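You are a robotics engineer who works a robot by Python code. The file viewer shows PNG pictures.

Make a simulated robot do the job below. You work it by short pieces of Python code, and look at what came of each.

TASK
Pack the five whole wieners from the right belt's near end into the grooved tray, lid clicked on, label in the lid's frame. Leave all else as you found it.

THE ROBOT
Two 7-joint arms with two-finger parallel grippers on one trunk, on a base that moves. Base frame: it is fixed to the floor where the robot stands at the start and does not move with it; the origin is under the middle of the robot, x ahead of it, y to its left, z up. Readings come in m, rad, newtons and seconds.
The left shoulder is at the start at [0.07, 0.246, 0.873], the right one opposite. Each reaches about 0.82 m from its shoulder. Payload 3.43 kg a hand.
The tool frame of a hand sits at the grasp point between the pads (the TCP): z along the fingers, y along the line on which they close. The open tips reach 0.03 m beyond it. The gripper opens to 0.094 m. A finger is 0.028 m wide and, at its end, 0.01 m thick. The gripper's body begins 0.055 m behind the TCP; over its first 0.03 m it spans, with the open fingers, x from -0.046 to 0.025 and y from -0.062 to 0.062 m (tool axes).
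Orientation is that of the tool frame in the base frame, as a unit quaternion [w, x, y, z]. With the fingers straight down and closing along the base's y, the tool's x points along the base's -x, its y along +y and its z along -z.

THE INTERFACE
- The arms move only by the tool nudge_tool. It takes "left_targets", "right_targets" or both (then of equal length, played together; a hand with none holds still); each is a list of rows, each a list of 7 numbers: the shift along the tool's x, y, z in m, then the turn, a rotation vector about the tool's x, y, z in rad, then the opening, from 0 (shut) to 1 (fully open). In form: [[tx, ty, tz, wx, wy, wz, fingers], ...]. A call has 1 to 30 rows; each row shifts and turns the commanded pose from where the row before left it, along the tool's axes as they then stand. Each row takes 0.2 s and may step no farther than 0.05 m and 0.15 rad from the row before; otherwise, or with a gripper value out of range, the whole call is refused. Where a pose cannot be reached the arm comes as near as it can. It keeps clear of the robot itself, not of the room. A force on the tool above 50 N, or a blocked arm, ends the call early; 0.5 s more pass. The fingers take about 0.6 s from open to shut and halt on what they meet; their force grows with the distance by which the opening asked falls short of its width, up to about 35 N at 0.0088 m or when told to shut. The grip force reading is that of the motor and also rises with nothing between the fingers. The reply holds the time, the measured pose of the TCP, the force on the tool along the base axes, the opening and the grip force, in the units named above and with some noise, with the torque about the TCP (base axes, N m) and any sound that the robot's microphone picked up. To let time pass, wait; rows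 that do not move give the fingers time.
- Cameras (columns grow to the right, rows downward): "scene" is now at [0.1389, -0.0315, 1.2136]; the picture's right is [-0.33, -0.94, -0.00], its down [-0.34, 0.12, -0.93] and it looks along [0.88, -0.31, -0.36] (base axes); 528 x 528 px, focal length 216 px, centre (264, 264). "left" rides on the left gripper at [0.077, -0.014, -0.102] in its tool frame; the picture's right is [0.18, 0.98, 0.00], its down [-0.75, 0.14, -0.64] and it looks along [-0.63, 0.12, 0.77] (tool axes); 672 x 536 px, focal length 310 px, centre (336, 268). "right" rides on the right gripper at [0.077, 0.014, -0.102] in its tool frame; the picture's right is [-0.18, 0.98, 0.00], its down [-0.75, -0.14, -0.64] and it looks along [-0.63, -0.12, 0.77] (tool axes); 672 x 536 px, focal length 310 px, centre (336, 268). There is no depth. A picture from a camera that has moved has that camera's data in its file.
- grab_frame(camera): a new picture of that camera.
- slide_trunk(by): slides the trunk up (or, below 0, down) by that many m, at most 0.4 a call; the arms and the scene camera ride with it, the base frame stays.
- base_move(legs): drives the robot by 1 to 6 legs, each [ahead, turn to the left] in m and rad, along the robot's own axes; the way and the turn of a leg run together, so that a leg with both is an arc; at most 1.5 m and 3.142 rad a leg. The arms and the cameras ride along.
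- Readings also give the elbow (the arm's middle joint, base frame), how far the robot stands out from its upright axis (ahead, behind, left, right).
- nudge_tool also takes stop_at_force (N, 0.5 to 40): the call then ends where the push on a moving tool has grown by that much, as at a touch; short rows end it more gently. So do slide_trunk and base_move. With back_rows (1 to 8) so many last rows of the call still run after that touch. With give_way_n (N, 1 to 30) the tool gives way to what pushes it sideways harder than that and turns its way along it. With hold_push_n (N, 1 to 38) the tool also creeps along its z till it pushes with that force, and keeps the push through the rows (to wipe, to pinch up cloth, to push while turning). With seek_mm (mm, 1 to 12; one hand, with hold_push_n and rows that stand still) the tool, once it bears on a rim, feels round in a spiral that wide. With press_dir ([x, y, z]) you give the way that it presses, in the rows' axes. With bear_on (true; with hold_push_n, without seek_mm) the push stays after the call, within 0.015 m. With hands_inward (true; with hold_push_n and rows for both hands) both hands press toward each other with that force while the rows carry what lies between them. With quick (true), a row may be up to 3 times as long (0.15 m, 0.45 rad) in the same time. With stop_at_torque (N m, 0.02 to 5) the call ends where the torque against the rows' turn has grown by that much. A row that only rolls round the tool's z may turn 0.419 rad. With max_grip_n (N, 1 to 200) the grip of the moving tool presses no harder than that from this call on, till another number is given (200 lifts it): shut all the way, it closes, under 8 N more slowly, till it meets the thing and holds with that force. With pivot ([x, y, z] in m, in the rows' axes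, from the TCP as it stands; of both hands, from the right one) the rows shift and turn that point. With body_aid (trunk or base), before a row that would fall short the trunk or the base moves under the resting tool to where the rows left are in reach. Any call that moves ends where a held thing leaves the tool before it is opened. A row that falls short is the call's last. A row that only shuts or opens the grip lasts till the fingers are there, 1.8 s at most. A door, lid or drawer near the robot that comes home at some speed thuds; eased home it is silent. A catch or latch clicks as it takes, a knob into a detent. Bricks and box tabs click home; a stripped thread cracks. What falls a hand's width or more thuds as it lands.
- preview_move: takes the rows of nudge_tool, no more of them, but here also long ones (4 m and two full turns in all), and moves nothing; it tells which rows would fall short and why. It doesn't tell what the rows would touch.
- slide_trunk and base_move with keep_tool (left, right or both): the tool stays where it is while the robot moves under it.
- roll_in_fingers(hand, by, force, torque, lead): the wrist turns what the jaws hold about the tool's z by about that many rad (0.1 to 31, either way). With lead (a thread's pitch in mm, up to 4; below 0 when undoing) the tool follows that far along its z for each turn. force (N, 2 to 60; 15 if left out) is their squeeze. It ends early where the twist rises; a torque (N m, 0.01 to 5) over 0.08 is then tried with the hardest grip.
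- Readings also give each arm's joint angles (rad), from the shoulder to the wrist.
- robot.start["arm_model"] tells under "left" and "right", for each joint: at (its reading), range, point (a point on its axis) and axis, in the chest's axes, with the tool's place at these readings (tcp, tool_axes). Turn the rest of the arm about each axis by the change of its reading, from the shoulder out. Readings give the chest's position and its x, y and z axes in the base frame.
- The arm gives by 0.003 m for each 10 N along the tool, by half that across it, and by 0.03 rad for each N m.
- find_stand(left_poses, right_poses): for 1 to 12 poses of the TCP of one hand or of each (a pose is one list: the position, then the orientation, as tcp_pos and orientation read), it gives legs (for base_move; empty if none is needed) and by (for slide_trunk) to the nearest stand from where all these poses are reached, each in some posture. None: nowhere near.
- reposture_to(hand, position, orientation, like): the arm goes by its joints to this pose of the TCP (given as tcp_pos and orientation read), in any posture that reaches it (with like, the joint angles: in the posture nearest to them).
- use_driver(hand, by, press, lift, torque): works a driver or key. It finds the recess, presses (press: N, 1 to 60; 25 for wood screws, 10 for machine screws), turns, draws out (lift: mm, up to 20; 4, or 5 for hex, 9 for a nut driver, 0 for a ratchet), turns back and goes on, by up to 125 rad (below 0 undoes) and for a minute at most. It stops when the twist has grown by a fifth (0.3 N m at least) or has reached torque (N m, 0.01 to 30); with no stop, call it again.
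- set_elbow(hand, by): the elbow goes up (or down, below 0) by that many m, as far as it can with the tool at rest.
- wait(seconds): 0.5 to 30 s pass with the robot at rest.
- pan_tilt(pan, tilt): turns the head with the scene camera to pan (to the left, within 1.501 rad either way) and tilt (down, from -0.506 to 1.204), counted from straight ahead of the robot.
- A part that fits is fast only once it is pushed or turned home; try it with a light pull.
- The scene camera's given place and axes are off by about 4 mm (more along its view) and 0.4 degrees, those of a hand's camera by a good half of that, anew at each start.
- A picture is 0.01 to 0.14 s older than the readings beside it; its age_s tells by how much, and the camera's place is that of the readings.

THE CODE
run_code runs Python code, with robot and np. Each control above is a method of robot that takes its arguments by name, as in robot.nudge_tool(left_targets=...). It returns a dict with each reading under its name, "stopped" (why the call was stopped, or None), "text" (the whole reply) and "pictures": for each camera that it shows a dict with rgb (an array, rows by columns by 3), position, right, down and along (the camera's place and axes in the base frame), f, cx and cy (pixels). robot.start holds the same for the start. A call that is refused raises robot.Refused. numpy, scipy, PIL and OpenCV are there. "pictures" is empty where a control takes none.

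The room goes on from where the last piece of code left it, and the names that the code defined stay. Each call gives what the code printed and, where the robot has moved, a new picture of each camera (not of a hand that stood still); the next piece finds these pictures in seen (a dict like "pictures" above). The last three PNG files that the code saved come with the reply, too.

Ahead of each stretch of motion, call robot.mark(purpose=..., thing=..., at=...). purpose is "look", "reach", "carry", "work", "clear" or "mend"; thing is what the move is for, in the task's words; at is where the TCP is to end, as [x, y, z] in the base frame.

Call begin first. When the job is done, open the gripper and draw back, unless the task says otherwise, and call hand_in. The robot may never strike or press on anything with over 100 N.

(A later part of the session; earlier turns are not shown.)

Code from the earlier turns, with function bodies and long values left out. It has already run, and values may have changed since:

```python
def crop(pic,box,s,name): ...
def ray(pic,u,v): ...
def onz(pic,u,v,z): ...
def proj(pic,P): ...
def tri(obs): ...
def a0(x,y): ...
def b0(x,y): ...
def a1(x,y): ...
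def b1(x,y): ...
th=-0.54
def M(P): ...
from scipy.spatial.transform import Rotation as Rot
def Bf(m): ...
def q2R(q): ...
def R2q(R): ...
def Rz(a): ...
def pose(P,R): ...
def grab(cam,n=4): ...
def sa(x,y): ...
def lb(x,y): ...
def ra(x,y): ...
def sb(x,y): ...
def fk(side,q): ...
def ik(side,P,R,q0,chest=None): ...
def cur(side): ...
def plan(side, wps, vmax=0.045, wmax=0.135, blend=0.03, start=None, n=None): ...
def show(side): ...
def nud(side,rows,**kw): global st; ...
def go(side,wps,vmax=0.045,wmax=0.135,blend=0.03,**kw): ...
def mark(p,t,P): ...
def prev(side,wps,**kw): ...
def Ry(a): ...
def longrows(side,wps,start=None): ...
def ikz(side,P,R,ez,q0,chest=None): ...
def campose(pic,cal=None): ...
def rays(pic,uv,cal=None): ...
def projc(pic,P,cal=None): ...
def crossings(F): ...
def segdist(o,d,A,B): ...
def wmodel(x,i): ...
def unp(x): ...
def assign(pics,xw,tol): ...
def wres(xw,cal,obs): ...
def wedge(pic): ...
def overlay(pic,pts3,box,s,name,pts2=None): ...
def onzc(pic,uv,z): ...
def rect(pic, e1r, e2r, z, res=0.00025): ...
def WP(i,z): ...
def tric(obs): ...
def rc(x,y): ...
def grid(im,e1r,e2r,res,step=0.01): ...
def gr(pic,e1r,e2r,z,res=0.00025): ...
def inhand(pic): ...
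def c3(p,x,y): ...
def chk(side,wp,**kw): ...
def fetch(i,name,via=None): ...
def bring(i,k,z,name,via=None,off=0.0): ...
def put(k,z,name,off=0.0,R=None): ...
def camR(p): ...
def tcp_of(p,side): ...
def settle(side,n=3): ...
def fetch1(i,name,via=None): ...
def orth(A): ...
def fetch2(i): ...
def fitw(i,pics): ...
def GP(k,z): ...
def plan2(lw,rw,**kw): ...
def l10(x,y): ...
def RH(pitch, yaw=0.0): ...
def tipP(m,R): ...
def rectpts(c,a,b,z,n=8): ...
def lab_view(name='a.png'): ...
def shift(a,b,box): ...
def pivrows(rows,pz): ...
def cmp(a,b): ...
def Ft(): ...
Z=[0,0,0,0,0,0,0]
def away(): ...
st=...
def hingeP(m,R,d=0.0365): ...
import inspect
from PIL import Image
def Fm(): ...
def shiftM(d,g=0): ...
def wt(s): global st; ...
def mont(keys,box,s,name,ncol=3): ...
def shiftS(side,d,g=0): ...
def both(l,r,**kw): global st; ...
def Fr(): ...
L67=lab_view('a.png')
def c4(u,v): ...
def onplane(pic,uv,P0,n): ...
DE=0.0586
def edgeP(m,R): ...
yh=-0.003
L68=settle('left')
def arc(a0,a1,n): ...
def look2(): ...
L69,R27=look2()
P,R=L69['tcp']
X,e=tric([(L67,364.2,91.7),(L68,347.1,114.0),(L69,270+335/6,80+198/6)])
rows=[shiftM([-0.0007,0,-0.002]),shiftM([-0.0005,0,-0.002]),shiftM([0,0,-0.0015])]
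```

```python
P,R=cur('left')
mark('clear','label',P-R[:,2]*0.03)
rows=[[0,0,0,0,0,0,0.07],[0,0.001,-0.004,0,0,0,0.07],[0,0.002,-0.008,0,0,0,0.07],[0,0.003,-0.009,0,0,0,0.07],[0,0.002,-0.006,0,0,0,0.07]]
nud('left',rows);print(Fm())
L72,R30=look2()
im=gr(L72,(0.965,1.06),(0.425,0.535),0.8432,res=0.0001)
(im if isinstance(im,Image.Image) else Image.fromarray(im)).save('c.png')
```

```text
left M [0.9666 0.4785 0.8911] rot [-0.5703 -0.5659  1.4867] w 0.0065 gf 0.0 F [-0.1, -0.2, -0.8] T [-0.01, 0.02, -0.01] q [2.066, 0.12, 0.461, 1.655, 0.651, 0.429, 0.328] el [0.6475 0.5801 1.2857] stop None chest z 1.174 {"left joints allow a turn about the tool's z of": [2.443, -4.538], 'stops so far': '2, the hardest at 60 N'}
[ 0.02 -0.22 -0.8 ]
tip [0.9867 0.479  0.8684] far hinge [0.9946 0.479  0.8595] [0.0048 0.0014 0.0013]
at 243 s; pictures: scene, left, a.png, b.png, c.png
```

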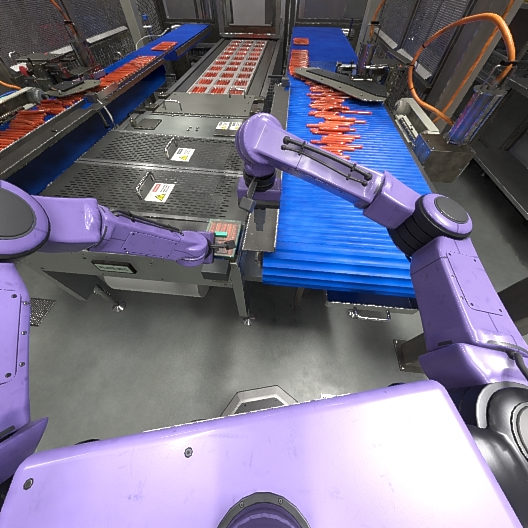

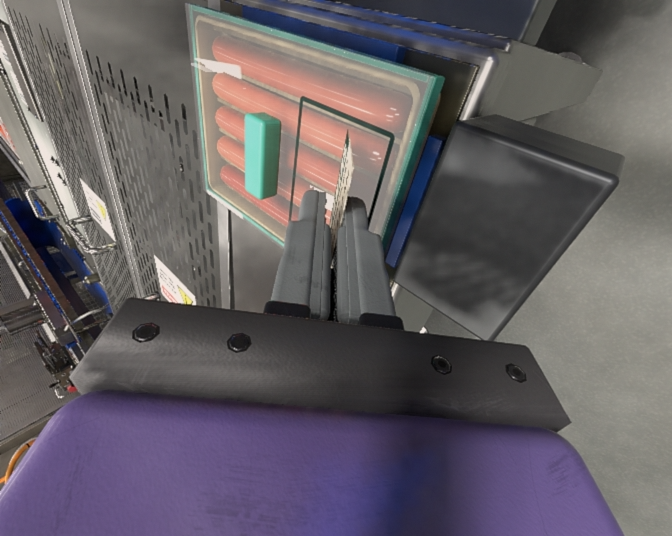

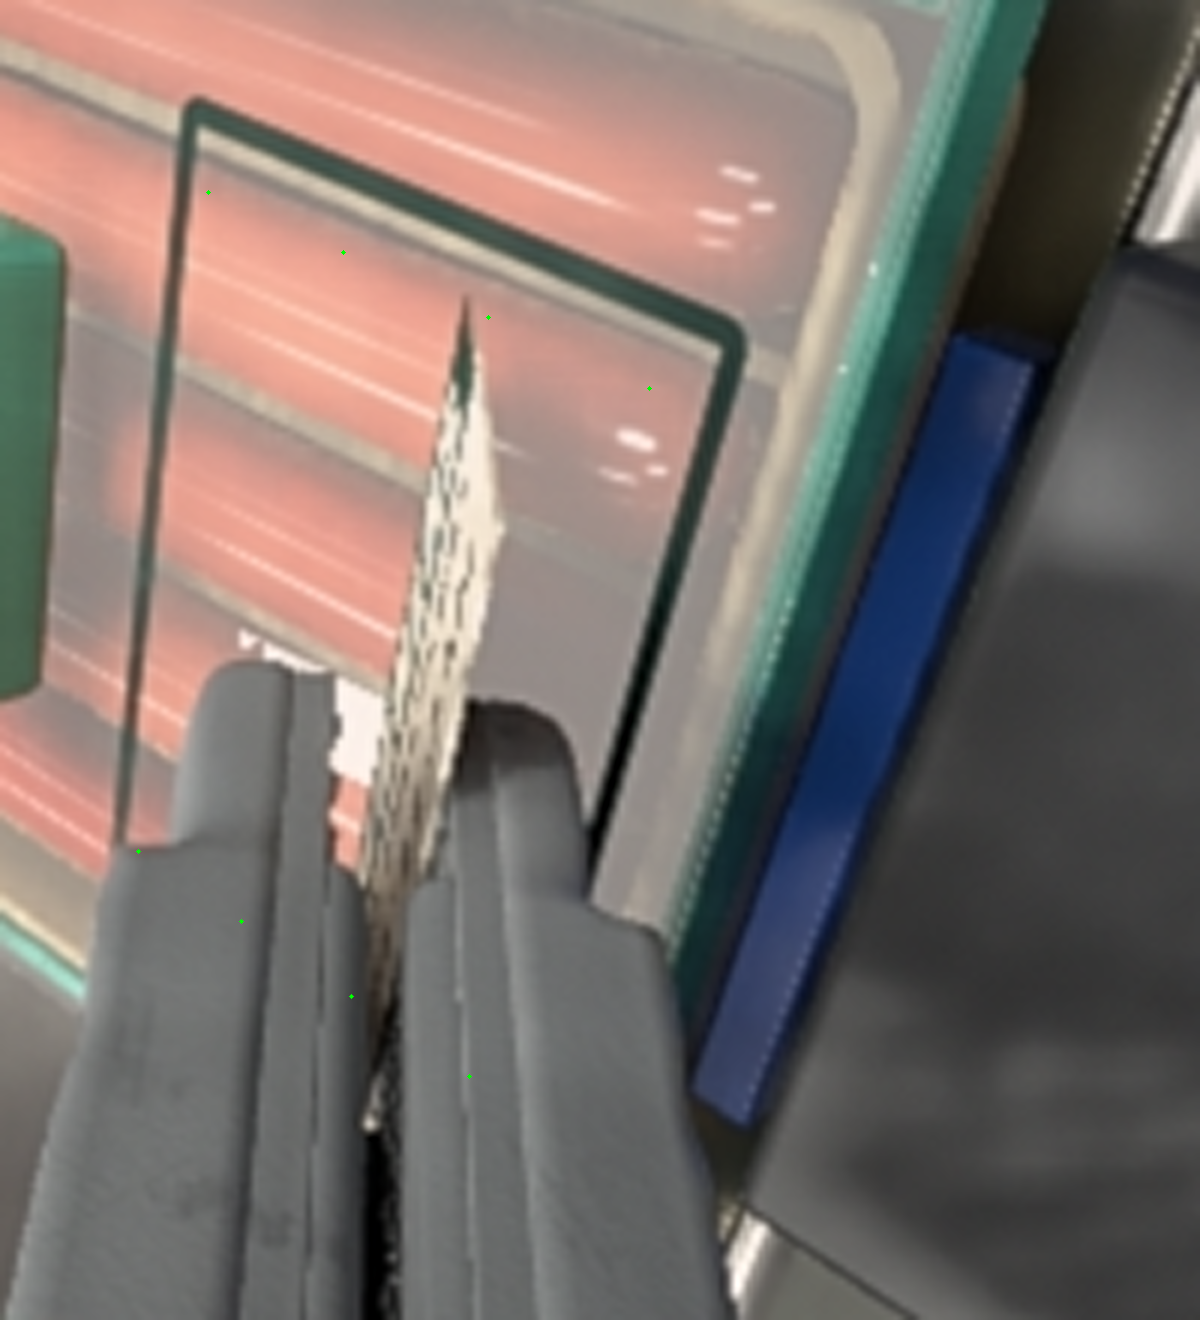

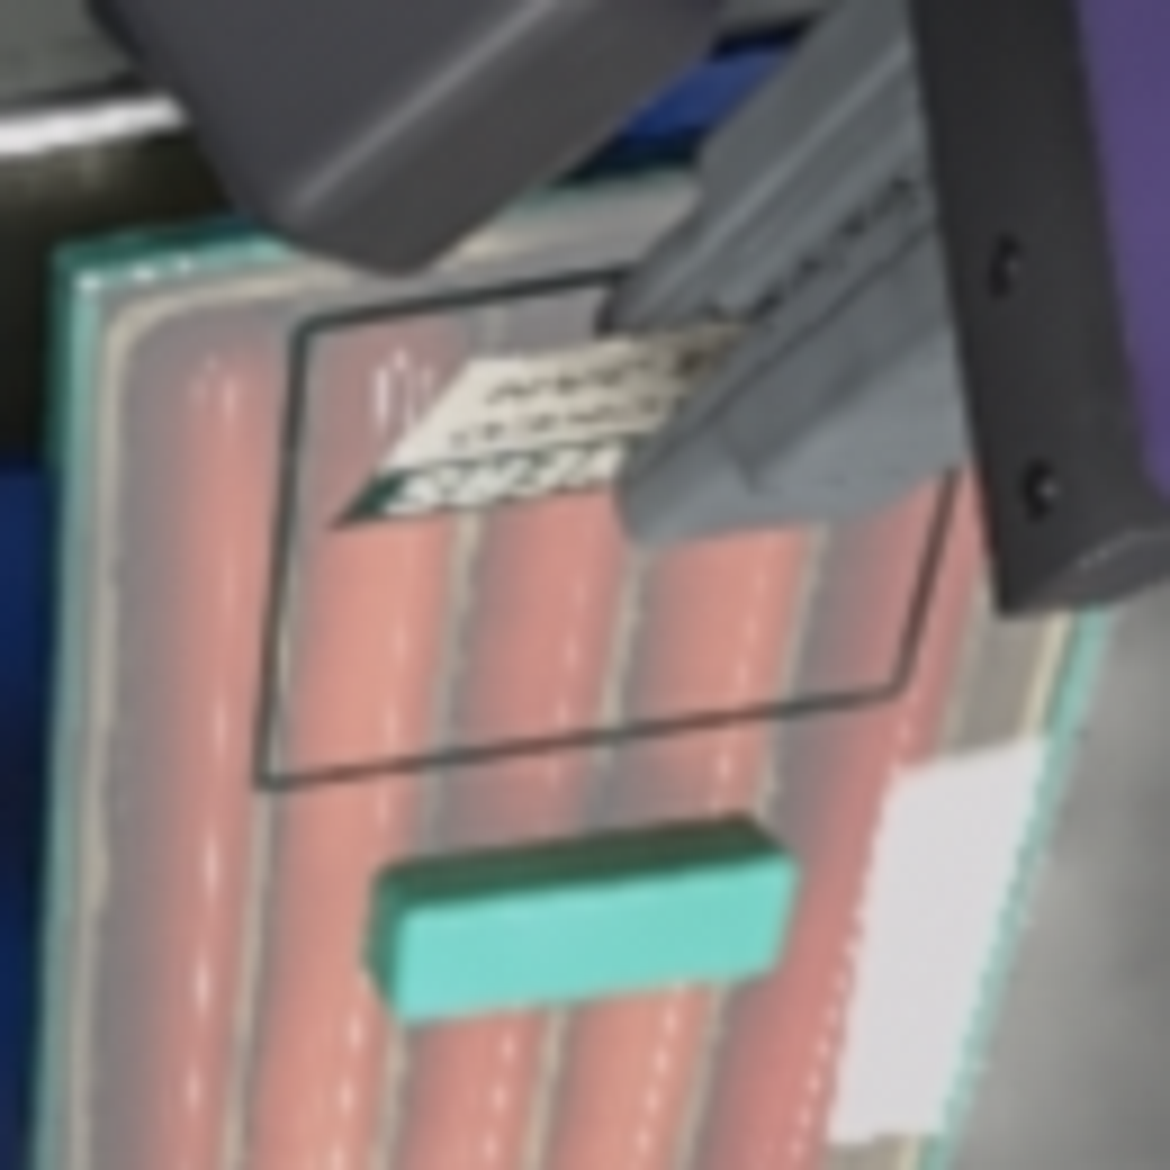

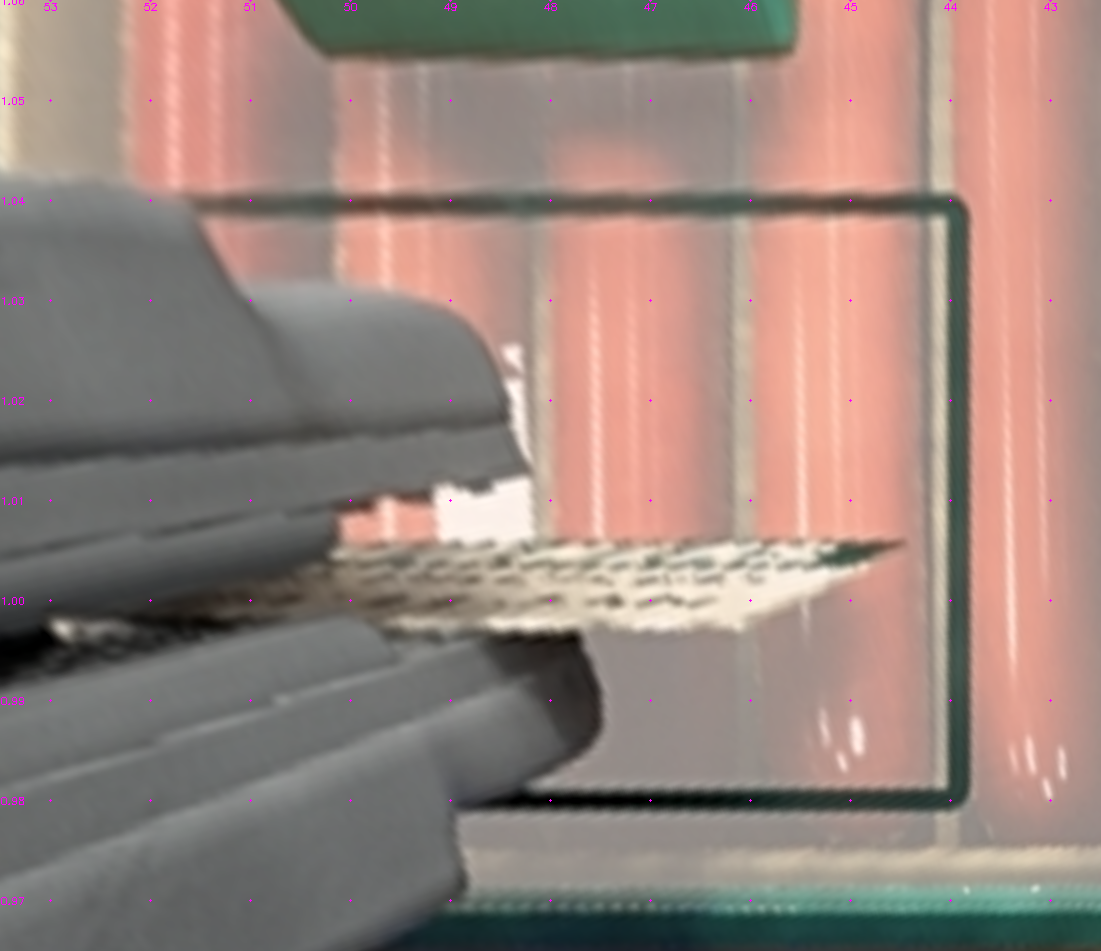

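```python
P,R=L72['tcp']
X=onplane(L72,[(270+465/6,80+297/6),(270+505/6,80+525/6)],P+R[:,0]*0.0355,R[:,0]);print(np.array([M(x) for x in X]));print((X-P)@R)
R3_=RH(0.65,yh)
Rp=Ry(np.pi)
def pose(P,R): return [float(v) for v in P]+[float(v) for v in R2q(R)]
lp=[pose(hingeP([1.019,0.4804,0.846],R3_,0.0419),R3_),pose(hingeP([0.97,0.4804,0.88],R3_,0.0419),R3_),pose(hingeP([0.90,0.52,0.92],R3_,0.0419),R3_)]
rp=[pose(Bf(m),Rp) for m in ([1.038,0.48,0.872],[1.038,0.48,0.95],[1.035,0.505,0.872],[0.995,0.505,0.872],[1.05,0.46,1.03])]
r=robot.find_stand(left_poses=lp,right_poses=rp);print(r['text'])
print(st['text'])
```

```text
[[1.0034 0.4434 0.8466]
 [0.9717 0.4436 0.8808]]
[[0.0355 0.0019 0.0576]
 [0.0355 0.0029 0.0109]]
legs: [[0.0, 0.983], [0.2704, 0.0], [0.0, -0.983]]
by: 0.0
t: 242.6
left_tcp_pos: [1.0751, -0.0866, 0.8911]
left_orientation: [0.174, -0.457, 0.815, -0.31]
left_wrist_force: [-0.1, -0.2, -0.8]
left_torque: [-0.01, 0.02, -0.01]
left_gripper_width: 0.0065
left_grip_force: 0.0
left_joint angles: [2.066, 0.12, 0.461, 1.655, 0.651, 0.429, 0.328]
left_elbow: [0.8536, 0.1647, 1.2857]
right_tcp_pos: [0.9541, -0.2099, 1.0726]
right_orientation: [0.0, 0.253, 0.968, 0.001]
right_wrist_force: [-0.9, 0.3, -0.7]
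right_torque: [0.0, 0.03, -0.04]
right_gripper_width: 0.0
right_grip_force: 27.1
right_joint angles: [1.595, 0.405, 1.787, 1.452, -0.764, -2.25, 2.089]
right_elbow: [0.6973, -0.4151, 1.1885]
left joints allow a turn about the tool's z of: [2.443, -4.538]
trunk travel left (down, up): [-0.756, 0.084]
robot x, y, heading: [0.4579, -0.0005, -0.285]
stands out: [0.651, 0.272, 0.333, 0.406]
chest position: [0.4579, 0.0015, 1.174]
chest axes: [[0.9614, -0.2752, -0.0001], [0.2752, 0.9614, 0.0], [0.0001, 0.0, 1.0]]
head pan, tilt: [-0.15, 0.951]
stops so far: 2, the hardest at 60 N
at 243 s; pictures: scene
```

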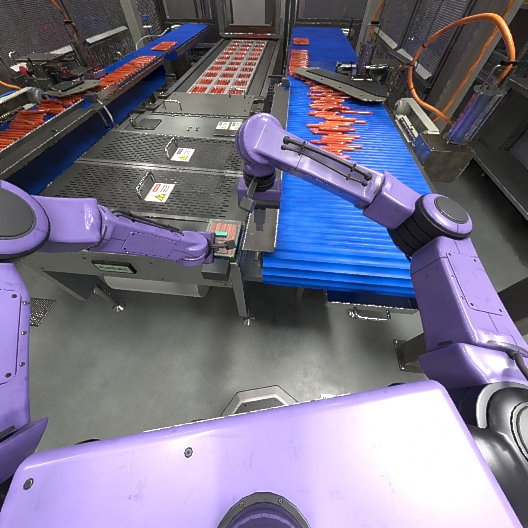

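```python
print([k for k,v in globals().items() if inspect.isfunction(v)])
from scipy.optimize import least_squares
AM=robot.start['arm_model']
def fk2(side,q):
    a=AM[side];R=np.eye(3);t=np.zeros(3);pts=[]
    for i in range(7):
        p=np.array(a['point'][i]);ax=np.array(a['axis'][i]);ax=ax/np.linalg.norm(ax)
        pts.append(R@p+t)
        Ri=Rot.from_rotvec(ax*(q[i]-a['at'][i])).as_matrix()
        t=t+R@(p-Ri@p);R=R@Ri
    return R@np.array(a['tcp'])+t,R@np.array(a['tool_axes']).T,np.array(pts)
C0=np.array(st['chest position']);A0=np.array(st['chest axes']).T
for s in ('left','right'):
    p_,R_,pts=fk2(s,st[s+'_joint angles']);print(C0+A0@p_,st[s+'_tcp_pos'],Rot.from_matrix((A0@R_).T@cur(s)[1]).magnitude())
def stand(d,a,dz=0):
    h=np.arctan2(A0[1,0],A0[0,0]);ch=d*np.sinc(a/2/np.pi)
    return C0+np.array([ch*np.cos(h+a/2),ch*np.sin(h+a/2),dz]),Rz(h+a)
def ik2(side,P,R,C,A,q0):
    rg=np.array(AM[side]['range']);lo,hi=rg[:,0]+0.08,rg[:,1]-0.08
    def f(q):
        p_,R_,_=fk2(side,q);return np.r_[(C+A@p_-P)*10,Rot.from_matrix((A@R_).T@R).as_rotvec()*2,0.01*(q-q0)]
    s=least_squares(f,np.clip(q0,lo+1e-3,hi-1e-3),bounds=(lo,hi));return s.x,np.linalg.norm(s.fun[:3])/10
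qr=np.array([1.3,-0.1,1.67,0.8,-1.3,-1.8,1.8]);ql=np.array(st['left_joint angles'])
for d,a in ((0.1,0),(0.15,0),(0,0.3),(0.08,0.2),(0.1,0.25),(0.12,0.2),(0.12,0.3),(0.15,0.2)):
    C,A=stand(d,a);print('--',d,a,M(C).round(3))
    for m in ([1.038,0.48,0.872],[1.035,0.505,0.872],[1.04,0.46,1.03]):
        q,e=ik2('right',Bf(m),Ry(0),C,A,qr);print('  R',q.round(2),round(e,4),M(C+A@fk2('right',q)[2][3]).round(2))
    q,e=ik2('left',hingeP([1.019,0.4804,0.846],R3_,0.0419),R3_,C,A,ql);print('  L',q.round(2),round(e,4))
```

```text
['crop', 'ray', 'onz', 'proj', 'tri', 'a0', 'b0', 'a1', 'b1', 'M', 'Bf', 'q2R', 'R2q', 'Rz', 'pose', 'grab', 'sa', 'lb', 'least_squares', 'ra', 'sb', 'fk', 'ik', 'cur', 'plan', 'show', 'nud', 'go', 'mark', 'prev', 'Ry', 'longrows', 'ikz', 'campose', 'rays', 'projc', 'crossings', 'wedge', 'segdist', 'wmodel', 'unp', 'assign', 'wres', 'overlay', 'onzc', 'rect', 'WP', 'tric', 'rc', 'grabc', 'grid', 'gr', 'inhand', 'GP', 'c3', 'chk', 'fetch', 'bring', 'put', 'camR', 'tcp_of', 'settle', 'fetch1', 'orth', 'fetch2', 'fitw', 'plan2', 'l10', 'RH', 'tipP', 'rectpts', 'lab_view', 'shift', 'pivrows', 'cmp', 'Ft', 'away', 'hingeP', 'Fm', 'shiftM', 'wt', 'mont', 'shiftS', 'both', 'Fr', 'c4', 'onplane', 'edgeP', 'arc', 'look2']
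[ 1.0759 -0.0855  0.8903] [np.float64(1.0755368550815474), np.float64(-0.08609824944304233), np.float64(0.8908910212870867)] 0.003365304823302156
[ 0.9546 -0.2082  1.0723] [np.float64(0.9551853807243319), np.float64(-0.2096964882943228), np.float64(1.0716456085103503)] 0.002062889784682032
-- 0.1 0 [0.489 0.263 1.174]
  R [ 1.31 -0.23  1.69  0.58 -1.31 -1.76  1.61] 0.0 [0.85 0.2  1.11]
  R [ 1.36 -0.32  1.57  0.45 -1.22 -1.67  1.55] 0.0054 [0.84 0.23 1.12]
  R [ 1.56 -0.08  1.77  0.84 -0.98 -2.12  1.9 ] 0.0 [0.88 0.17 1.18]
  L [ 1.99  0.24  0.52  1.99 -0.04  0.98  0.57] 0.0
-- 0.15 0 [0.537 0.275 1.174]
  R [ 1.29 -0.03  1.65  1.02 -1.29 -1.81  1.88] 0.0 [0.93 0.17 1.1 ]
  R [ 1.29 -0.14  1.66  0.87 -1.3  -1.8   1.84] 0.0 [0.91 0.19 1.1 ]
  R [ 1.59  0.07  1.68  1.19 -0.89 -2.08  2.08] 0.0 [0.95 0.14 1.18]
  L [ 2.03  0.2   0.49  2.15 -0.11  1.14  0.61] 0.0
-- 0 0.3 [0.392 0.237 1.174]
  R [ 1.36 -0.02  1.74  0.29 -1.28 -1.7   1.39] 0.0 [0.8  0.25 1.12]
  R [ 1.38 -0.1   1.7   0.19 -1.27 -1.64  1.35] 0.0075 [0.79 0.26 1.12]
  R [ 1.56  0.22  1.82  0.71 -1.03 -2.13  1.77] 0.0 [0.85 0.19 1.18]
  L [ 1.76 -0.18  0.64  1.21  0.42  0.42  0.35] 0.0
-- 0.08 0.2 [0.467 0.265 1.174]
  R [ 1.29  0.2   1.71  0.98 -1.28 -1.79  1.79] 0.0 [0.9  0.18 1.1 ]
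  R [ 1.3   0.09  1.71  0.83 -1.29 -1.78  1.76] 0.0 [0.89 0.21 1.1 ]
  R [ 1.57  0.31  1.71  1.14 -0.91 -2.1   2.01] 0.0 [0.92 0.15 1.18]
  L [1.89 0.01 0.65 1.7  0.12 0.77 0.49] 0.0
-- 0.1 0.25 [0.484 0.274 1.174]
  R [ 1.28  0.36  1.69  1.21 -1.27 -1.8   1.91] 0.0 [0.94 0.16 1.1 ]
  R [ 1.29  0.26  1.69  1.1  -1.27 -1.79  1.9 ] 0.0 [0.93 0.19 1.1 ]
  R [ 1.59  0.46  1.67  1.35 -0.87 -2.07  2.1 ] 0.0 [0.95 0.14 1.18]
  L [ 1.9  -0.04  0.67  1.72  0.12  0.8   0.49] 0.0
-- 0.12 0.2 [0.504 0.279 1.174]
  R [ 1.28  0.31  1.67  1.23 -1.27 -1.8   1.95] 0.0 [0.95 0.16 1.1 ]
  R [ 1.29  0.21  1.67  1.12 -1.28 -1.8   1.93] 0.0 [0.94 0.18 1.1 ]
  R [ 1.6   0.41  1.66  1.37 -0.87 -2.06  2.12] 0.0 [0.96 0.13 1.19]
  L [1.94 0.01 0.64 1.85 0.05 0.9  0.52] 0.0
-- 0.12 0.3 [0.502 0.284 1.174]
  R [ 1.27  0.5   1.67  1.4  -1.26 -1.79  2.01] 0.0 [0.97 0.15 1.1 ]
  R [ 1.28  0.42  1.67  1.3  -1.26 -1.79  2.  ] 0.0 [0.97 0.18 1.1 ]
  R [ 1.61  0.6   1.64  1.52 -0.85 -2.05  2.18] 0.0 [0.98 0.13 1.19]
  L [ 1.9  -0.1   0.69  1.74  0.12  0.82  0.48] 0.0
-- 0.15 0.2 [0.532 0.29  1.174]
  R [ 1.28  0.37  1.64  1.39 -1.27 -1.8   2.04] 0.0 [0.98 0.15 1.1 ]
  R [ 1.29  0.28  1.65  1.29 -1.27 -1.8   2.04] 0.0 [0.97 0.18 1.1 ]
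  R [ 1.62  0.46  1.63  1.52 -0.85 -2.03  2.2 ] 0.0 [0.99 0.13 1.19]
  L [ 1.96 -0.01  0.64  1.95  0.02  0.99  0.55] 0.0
at 243 s; pictures: none, as the robot has not moved
```

```python
mark('mend','label',cur('left')[0]+Rz(th)@np.array([0.006,0.012,0.02]))
nud('left',[shiftM([0,0,0.002]),shiftM([0.001,0.002,0.005]),shiftM([0.003,0.006,0.008]),shiftM([0.002,0.004,0.005])]);print(Fm())
assert st['left_grip_force']>25
L73=lab_view('a.png')
mark('mend','label',Bf([1.038,0.48,0.872]))
st=robot.base_move(legs=[[0.09,0.18]],keep_tool='both');show('left');show('right');print(st['robot x, y, heading'])
L74=lab_view('b.png')
```

```text
left M [0.9741 0.4934 0.9102] rot [-0.5703 -0.5659  1.4867] w 0.0002 gf 34.6 F [-0.8, 0.2, -1.0] T [0.03, -0.02, 0.0] q [2.122, 0.119, 0.426, 1.653, 0.735, 0.363, 0.3] el [0.6439 0.5796 1.3032] stop None chest z 1.174 {"left joints allow a turn about the tool's z of": [2.967, -4.538], 'stops so far': '2, the hardest at 60 N'}
[-0.79 -0.24 -1.  ]
tip [0.9929 0.4929 0.8881] [-0.8452  0.0094  0.0042] Ftool [0.2437 1.2529 0.2254] Ttool [ 0.0016 -0.0269  0.0239]
left M [0.975  0.4947 0.9109] rot [-0.5588 -0.5649  1.4974] w 0.0002 gf 35.2 F [0.3, 0.3, 0.0] T [-0.03, 0.0, 0.01] q [2.145, 0.002, 0.595, 1.817, 0.625, 0.527, 0.328] el [0.6725 0.6177 1.3121] stop None chest z 1.1763 {'stops so far': '2, the hardest at 60 N'}
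right M [0.9293 0.3135 1.0724] rot [ 0.0068 -0.0023  0.0306] w 0.0 gf 27.2 F [-0.6, -0.6, -0.5] T [-0.03, -0.03, -0.03] q [1.627, 0.867, 1.768, 2.051, -0.654, -2.196, 2.389] el [ 0.9219 -0.0153  1.1921] stop None chest z 1.1763 {'stops so far': '2, the hardest at 60 N'}
[0.5476, -0.014, -0.089]
tip [0.9946 0.495  0.8881] [-0.8523  0.0005  0.0037] Ftool [-0.4112 -0.0777  0.0696] Ttool [ 0.0153  0.0128 -0.0245]
at 247 s; pictures: scene, right, left, a.png, b.png
```

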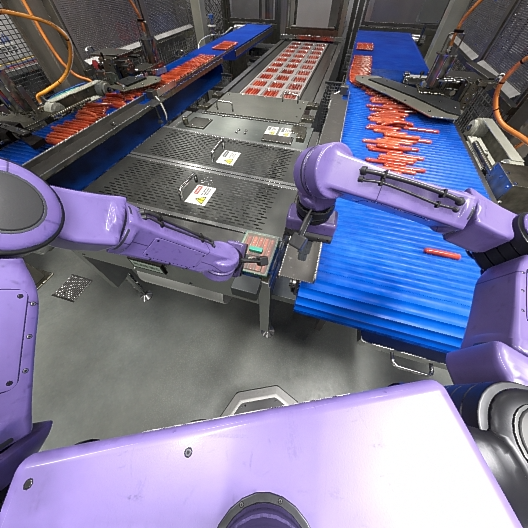

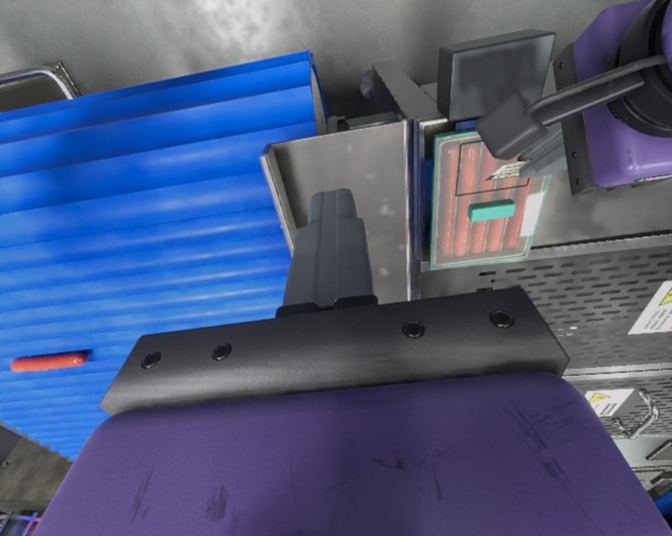

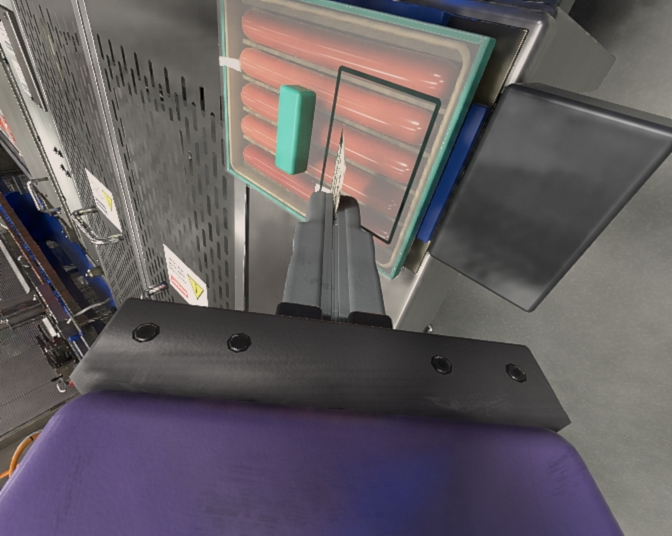

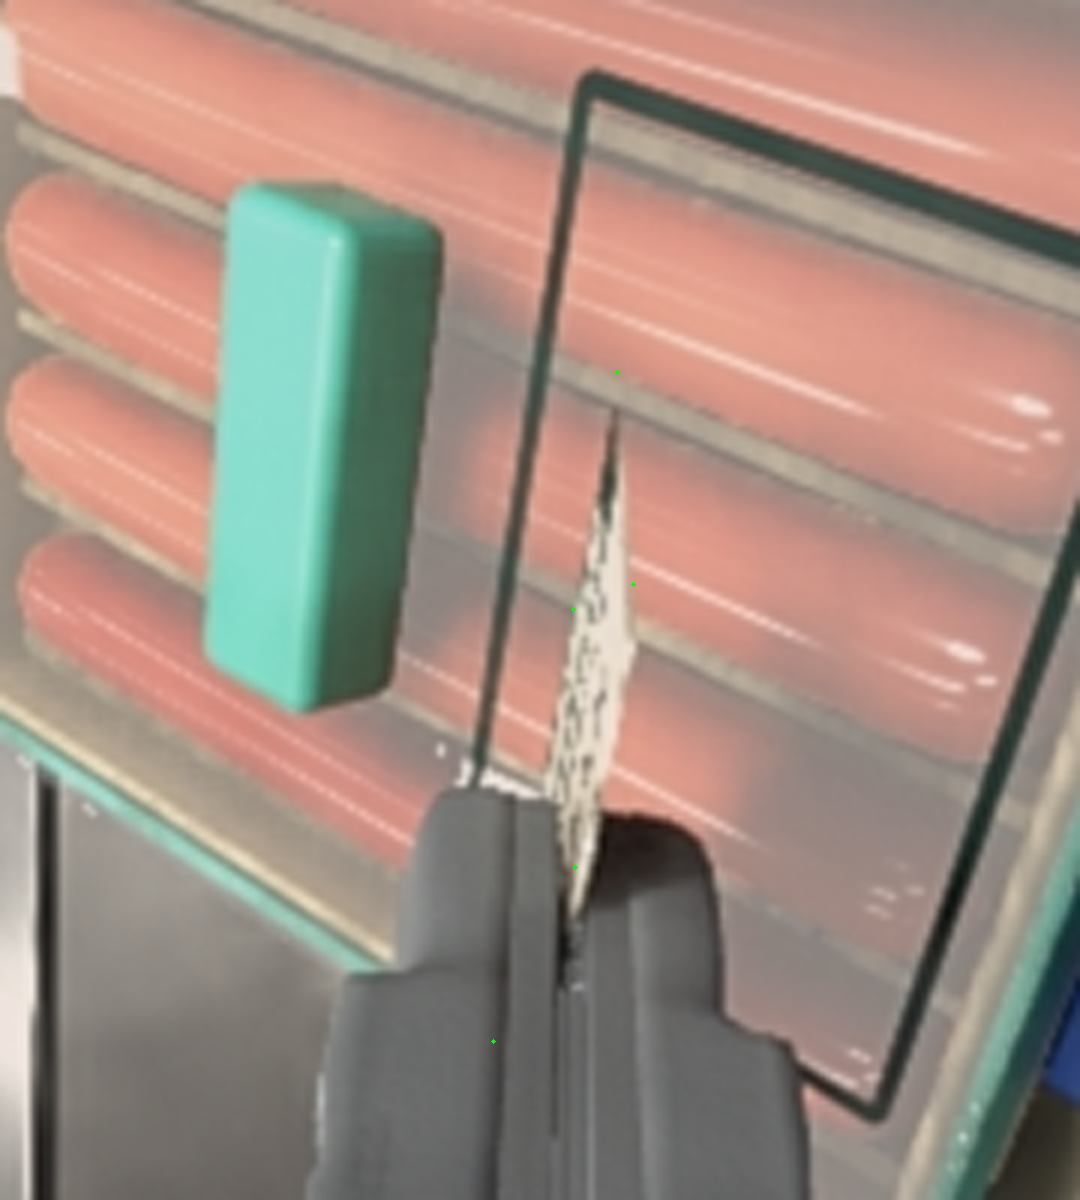

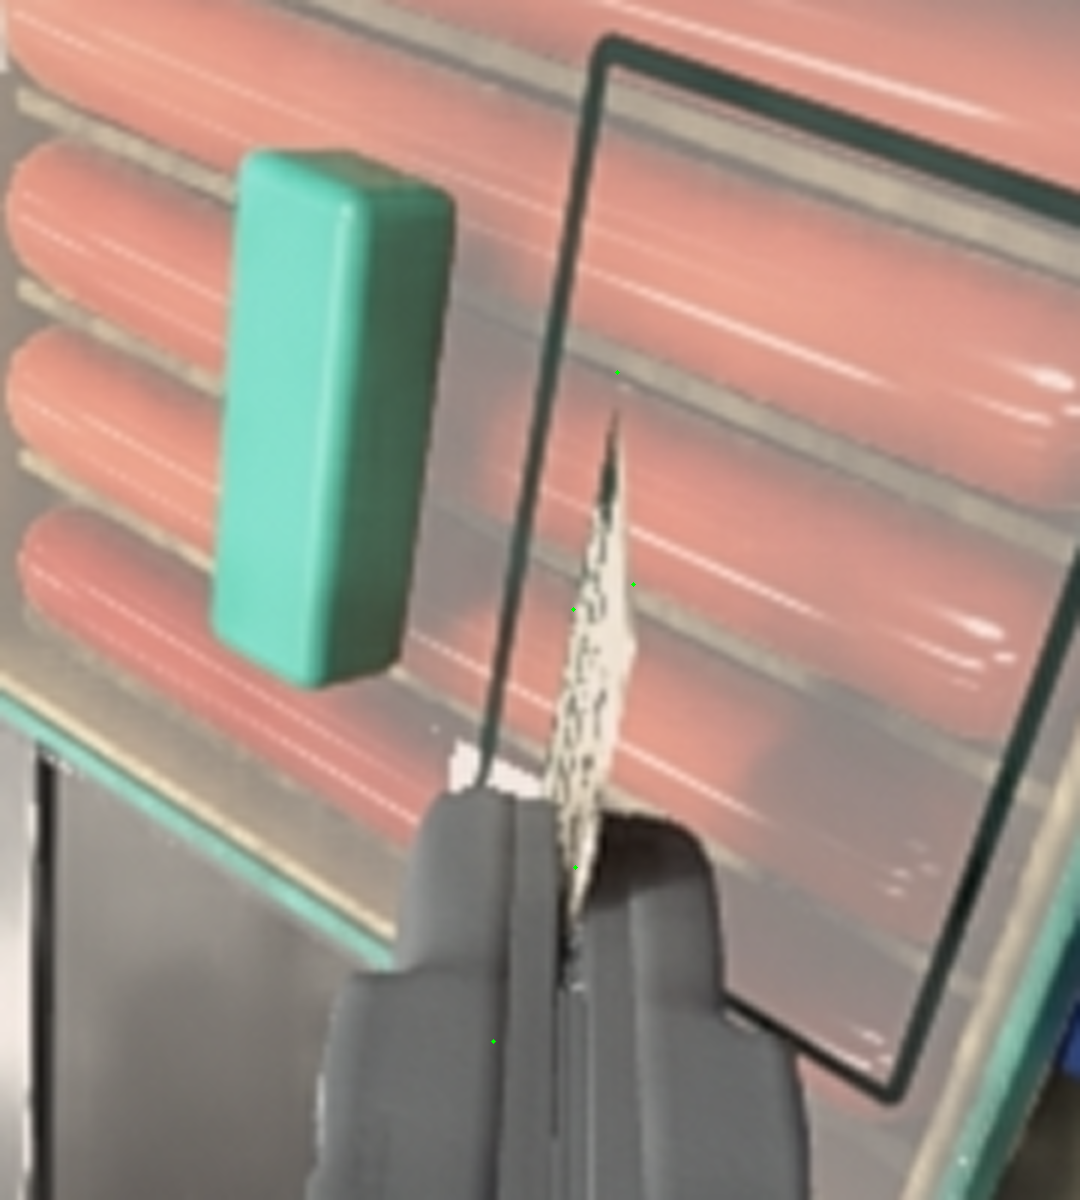

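```python
fr=np.array([M(x) for x in onzc(L74,[(240+607/6,60+52/6),(439.5,101.5),(240+888/6,60+1098/6)],0.843)]);print(fr)
R3_=RH(0.67,yh)
lw=[(edgeP([1.0345,0.481,0.852],R3_),R3_,0)]
rw=[(Bf([1.0,0.37,1.06]),Ry(1.2),0),(Bf([1.06,0.45,1.02]),Ry(2.4),0),(Bf([1.05,0.48,0.94]),Ry(np.pi),0)]
rr=plan('right',rw,wmax=0.14)[0];ll=plan('left',lw,n=8)[0];ll+=[Z]*(len(rr)-len(ll))
pv=robot.preview_move(left_targets=ll,right_targets=rr);print(len(rr),pv['text'])
assert 'every row' in pv['text']
mark('carry','label',Bf([1.038,0.48,0.874]))
both(ll,rr);print(Fm(),Fr())
L75=settle('left');R31=settle('right')
P,R=L75['tcp'];print('edge',M(P+R[:,2]*DE),Rot.from_matrix(R3_.T@R).as_rotvec(),M(R31['tcp'][0]))
crop(L75,(270,80,470,300),6,'a.png')
```

```text
[[1.04   0.4401 0.843 ]
 [0.9808 0.4396 0.843 ]
 [0.9812 0.5193 0.843 ]]
24 every row is in reach
left M [0.9899 0.4806 0.887 ] rot [-0.7029 -0.7037  1.4519] w 0.0002 gf 34.6 F [-0.4, 0.1, 0.2] T [-0.02, -0.03, -0.02] q [1.963, 0.04, 0.651, 1.78, 0.176, 0.778, 0.468] el [0.6902 0.6365 1.2637] stop None chest z 1.1742 {"left joints allow a turn about the tool's z of": [1.047, -4.712], "right joints allow a turn about the tool's z of": [4.363, -1.745], 'stops so far': '2, the hardest at 60 N'}
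right M [1.051  0.4807 0.9389] rot [0.0074 0.0086 3.1412] w 0.0 gf 27.3 F [0.5, -0.7, -0.4] T [0.02, 0.01, -0.02] q [1.21, 0.131, 2.087, 1.019, -1.358, -2.187, -1.183] el [0.9032 0.1836 1.0867] stop None chest z 1.1742 {"left joints allow a turn about the tool's z of": [1.047, -4.712], "right joints allow a turn about the tool's z of": [4.363, -1.745], 'stops so far': '2, the hardest at 60 N'}
[-0.39 -0.12  0.2 ] [ 0.79 -0.34 -0.4 ]
edge [1.0359 0.481  0.851 ] [-0.0019 -0.0012 -0.0009] [1.0503 0.4812 0.9396]
at 253 s; pictures: scene, right, left, a.png
```

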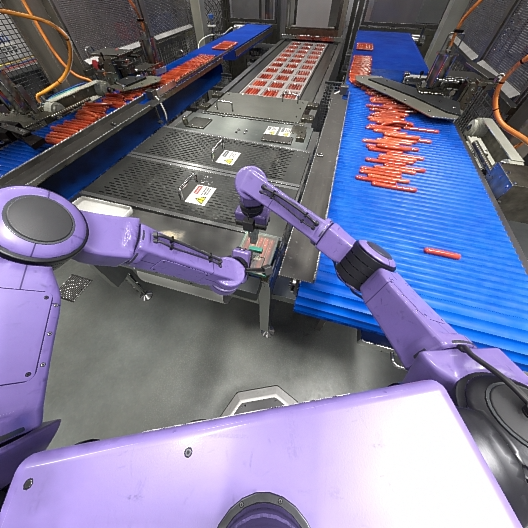

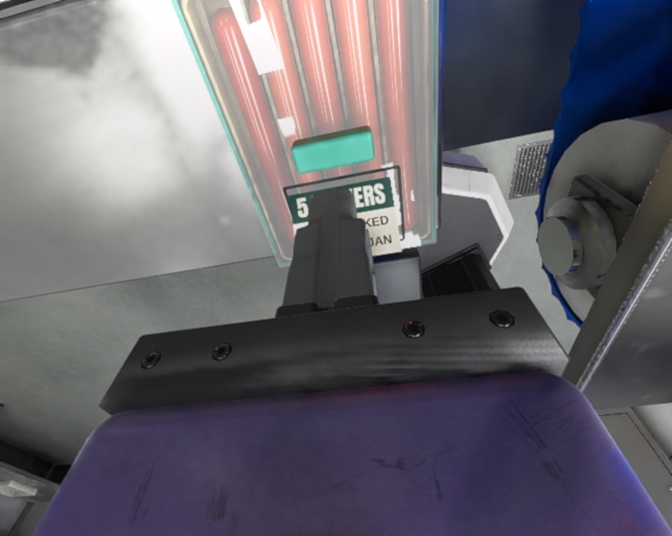

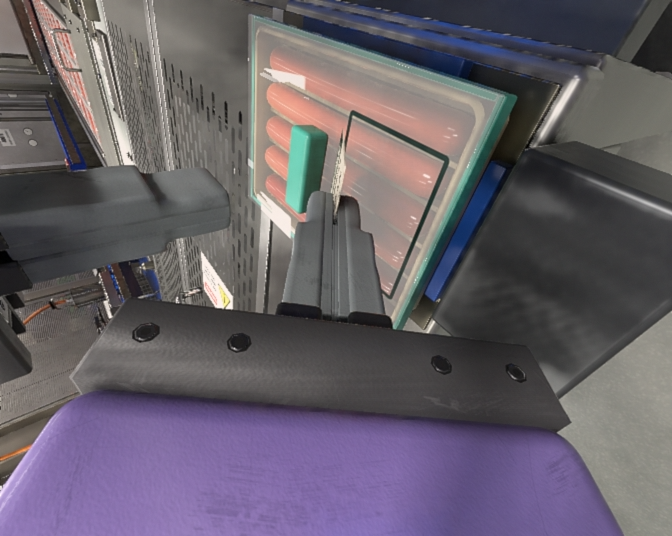

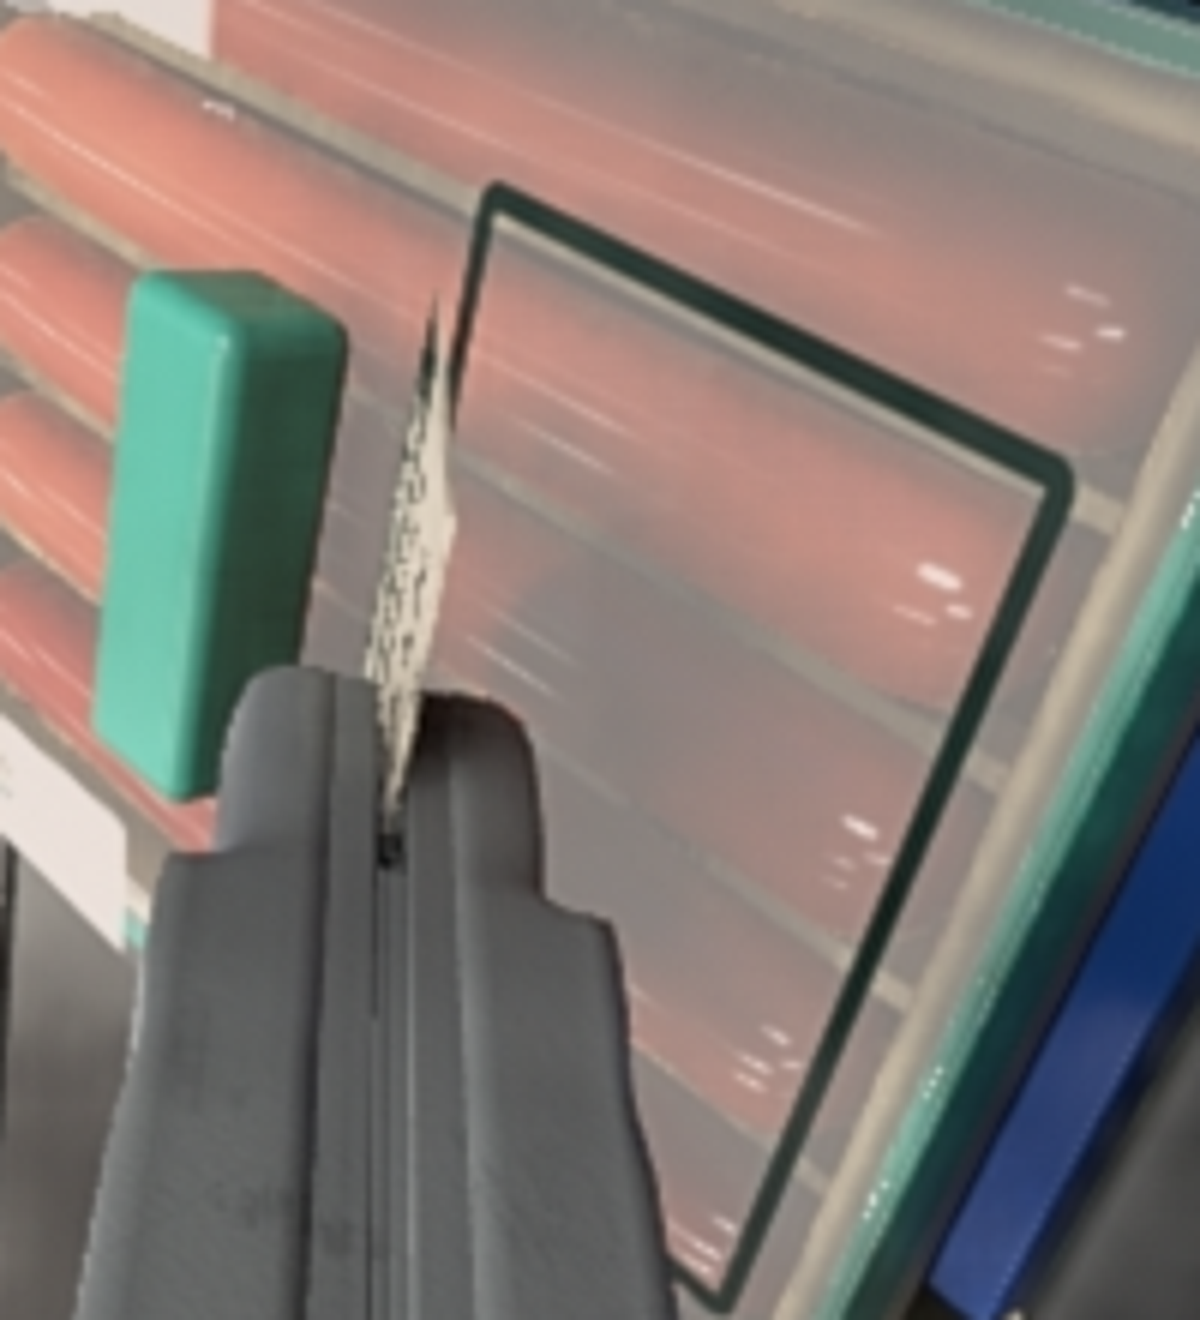

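```python
crop(R31,(275,120,415,265),9,'a.png')
fr=np.array([M(x) for x in onzc(L75,[(270+493/6,80+198/6),(270+1062/6,80+480/6),(270+722/6,80+1303/6)],0.843)]);print(fr)
```

```text
[[1.0404 0.44   0.843 ]
 [0.9817 0.4399 0.843 ]
 [0.9816 0.518  0.843 ]]
at 253 s; pictures: a.png
```

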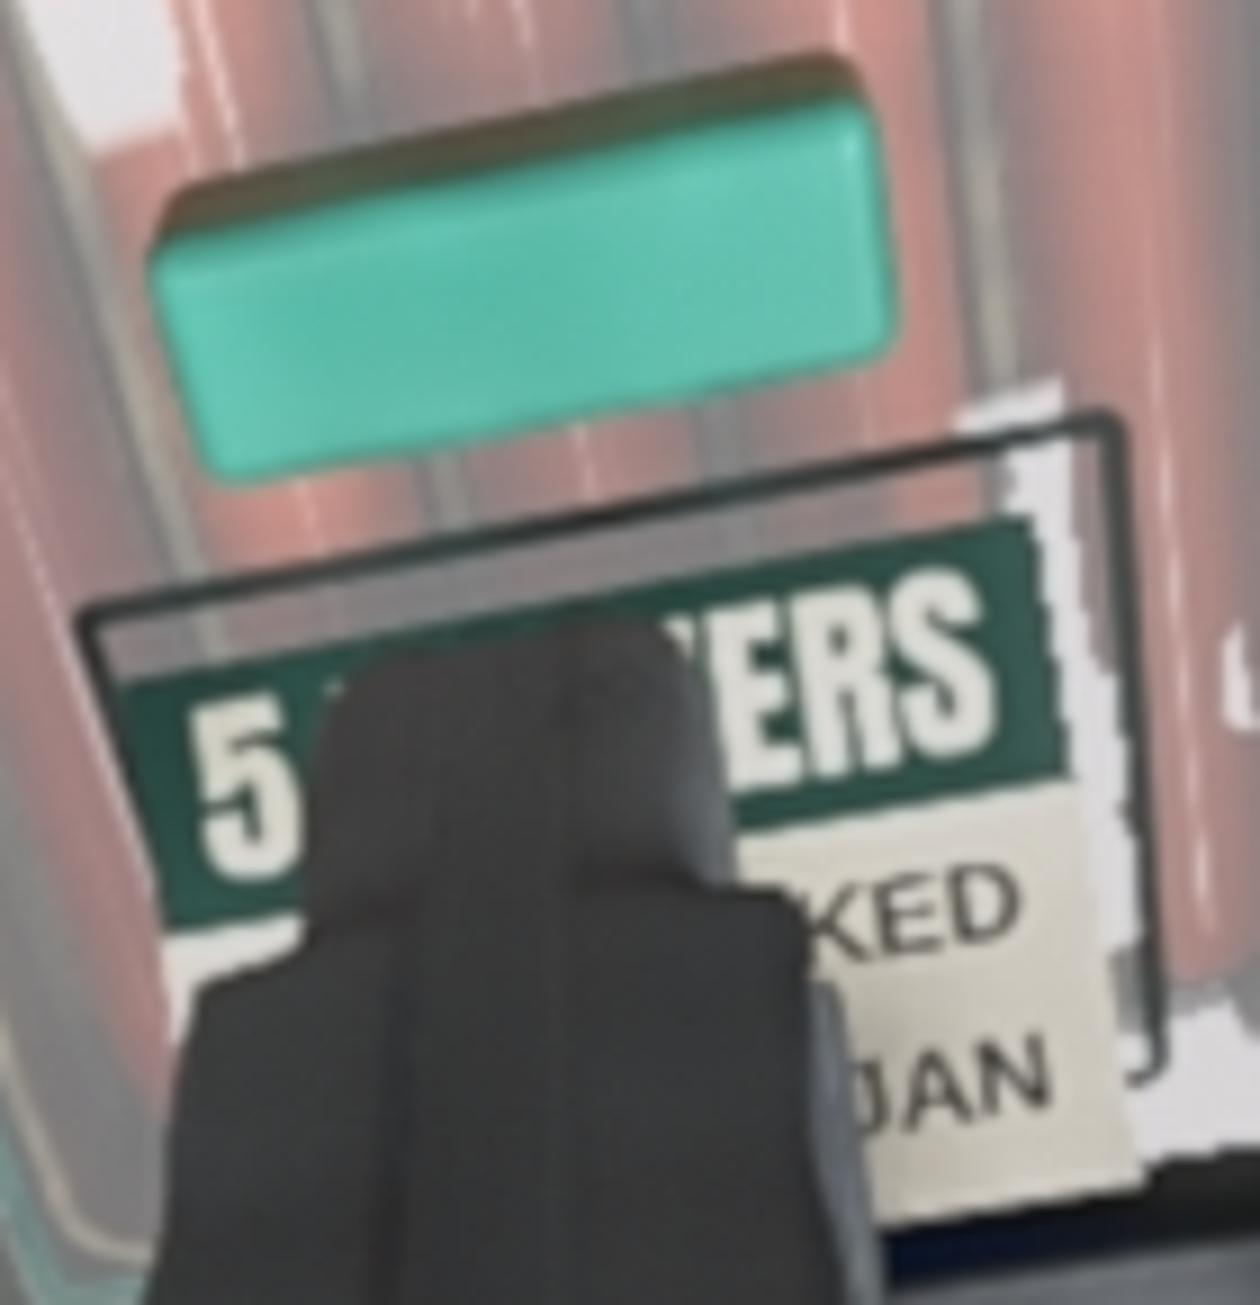

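```python
def c9(u,v): return (275+u/9,120+v/9)
F_,e=tric([(L75,270+493/6,80+198/6),(R31,*c9(1112,420))]);print('frame FR',M(F_),e)
N_,e=tric([(L75,270+1062/6,80+480/6),(R31,*c9(1160,1072))]);print('frame NR',M(N_),e)
X_,e=tric([(L75,270+437/6,80+288/6),(R31,*c9(1037,513))]);print('label FR',M(X_),e)
Y_,e=tric([(L75,270+457/6,80+520/6),(R31,*c9(1143,1182))]);print('label NR',M(Y_),e,np.linalg.norm(X_-Y_))
print('frame far',[M(x) for x in onzc(R31,[c9(1112,420),c9(80,615)],M(F_)[2])])
print('label far',[M(x) for x in onzc(R31,[c9(1037,513),c9(115,685)],M(X_)[2])])
print('bar near top',[M(x) for x in onzc(R31,[c9(895,355),c9(215,487)],M(F_)[2]+0.013)])
```

```text
frame FR [1.0406 0.4404 0.8427] [array([0. , 0.7]), array([ 0.5, -0.3])]
frame NR [0.9815 0.44   0.8432] [array([-0.1,  0.5]), array([ 0.2, -0.2])]
label FR [1.0378 0.4468 0.8496] [array([-0. ,  1.5]), array([ 0.9, -0.5])]
label NR [0.9991 0.4465 0.8802] [array([-0.1,  1.1]), array([ 0.6, -0.3])] 0.049287791149771575
frame far [array([1.0405, 0.4407, 0.8427]), array([1.04  , 0.5199, 0.8427])]
label far [array([1.0376, 0.4474, 0.8496]), array([1.037 , 0.5171, 0.8496])]
bar near top [array([1.0535, 0.4566, 0.8557]), array([1.0532, 0.5044, 0.8557])]
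at 253 s; pictures: none, as the robot has not moved
```

```python
l=[shiftM(d) for d in ([-0.001,-0.001,-0.002],[-0.0007,-0.0007,-0.003],[-0.0012,0,-0.003],[-0.0013,0,-0.0025],[-0.0009,0,-0.002])]
r=[shiftS('right',d) for d in ([-0.003,0,-0.006],[-0.004,-0.0005,-0.011],[-0.003,0,-0.012],[-0.002,0,-0.01],[-0.0003,0,-0.006])]
pv=robot.preview_move(left_targets=l,right_targets=r);print(pv['text'])
assert 'every row' in pv['text']
both(l,r,stop_at_force=4);print(Fm(),Fr())
def look3():
    L=settle('left');Rr=settle('right')
    P,R=L['tcp'];print('tip',M(P+R[:,2]*0.03),'far hinge',M(P+R[:,2]*0.0419),'right tip',M(Rr['tcp'][0]+Rr['tcp'][1][:,2]*0.03))
    crop(L,(260,80,460,300),6,'a.png');crop(Rr,(240,110,440,300),6,'b.png');return L,Rr
L76,R32=look3()
```

```text
every row is in reach
left M [0.983  0.4787 0.8759] rot [-0.7029 -0.7037  1.4519] w 0.0002 gf 35.1 F [0.4, -0.1, 1.1] T [-0.01, -0.02, -0.01] q [1.929, 0.037, 0.644, 1.78, 0.129, 0.81, 0.482] el [0.6904 0.6337 1.2534] stop None chest z 1.1747 {"left joints allow a turn about the tool's z of": [1.047, -4.712], "right joints allow a turn about the tool's z of": [4.189, -1.745], 'stops so far': '2, the hardest at 60 N'}
right M [1.038  0.4809 0.8931] rot [0.0074 0.0086 3.1412] w 0.0 gf 27.2 F [-0.1, 0.3, 0.5] T [0.0, -0.01, 0.0] q [1.129, 0.14, 2.058, 1.045, -1.454, -2.079, -1.227] el [0.8971 0.1784 1.0643] stop None chest z 1.1747 {"left joints allow a turn about the tool's z of": [1.047, -4.712], "right joints allow a turn about the tool's z of": [4.189, -1.745], 'stops so far': '2, the hardest at 60 N'}
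[0.39 0.12 1.1 ] [-0.24  0.21  0.5 ]
tip [1.0076 0.4789 0.8584] far hinge [1.017  0.4789 0.851 ] right tip [1.0374 0.4806 0.8625]
at 255 s; pictures: scene, right, left, a.png, b.png
```

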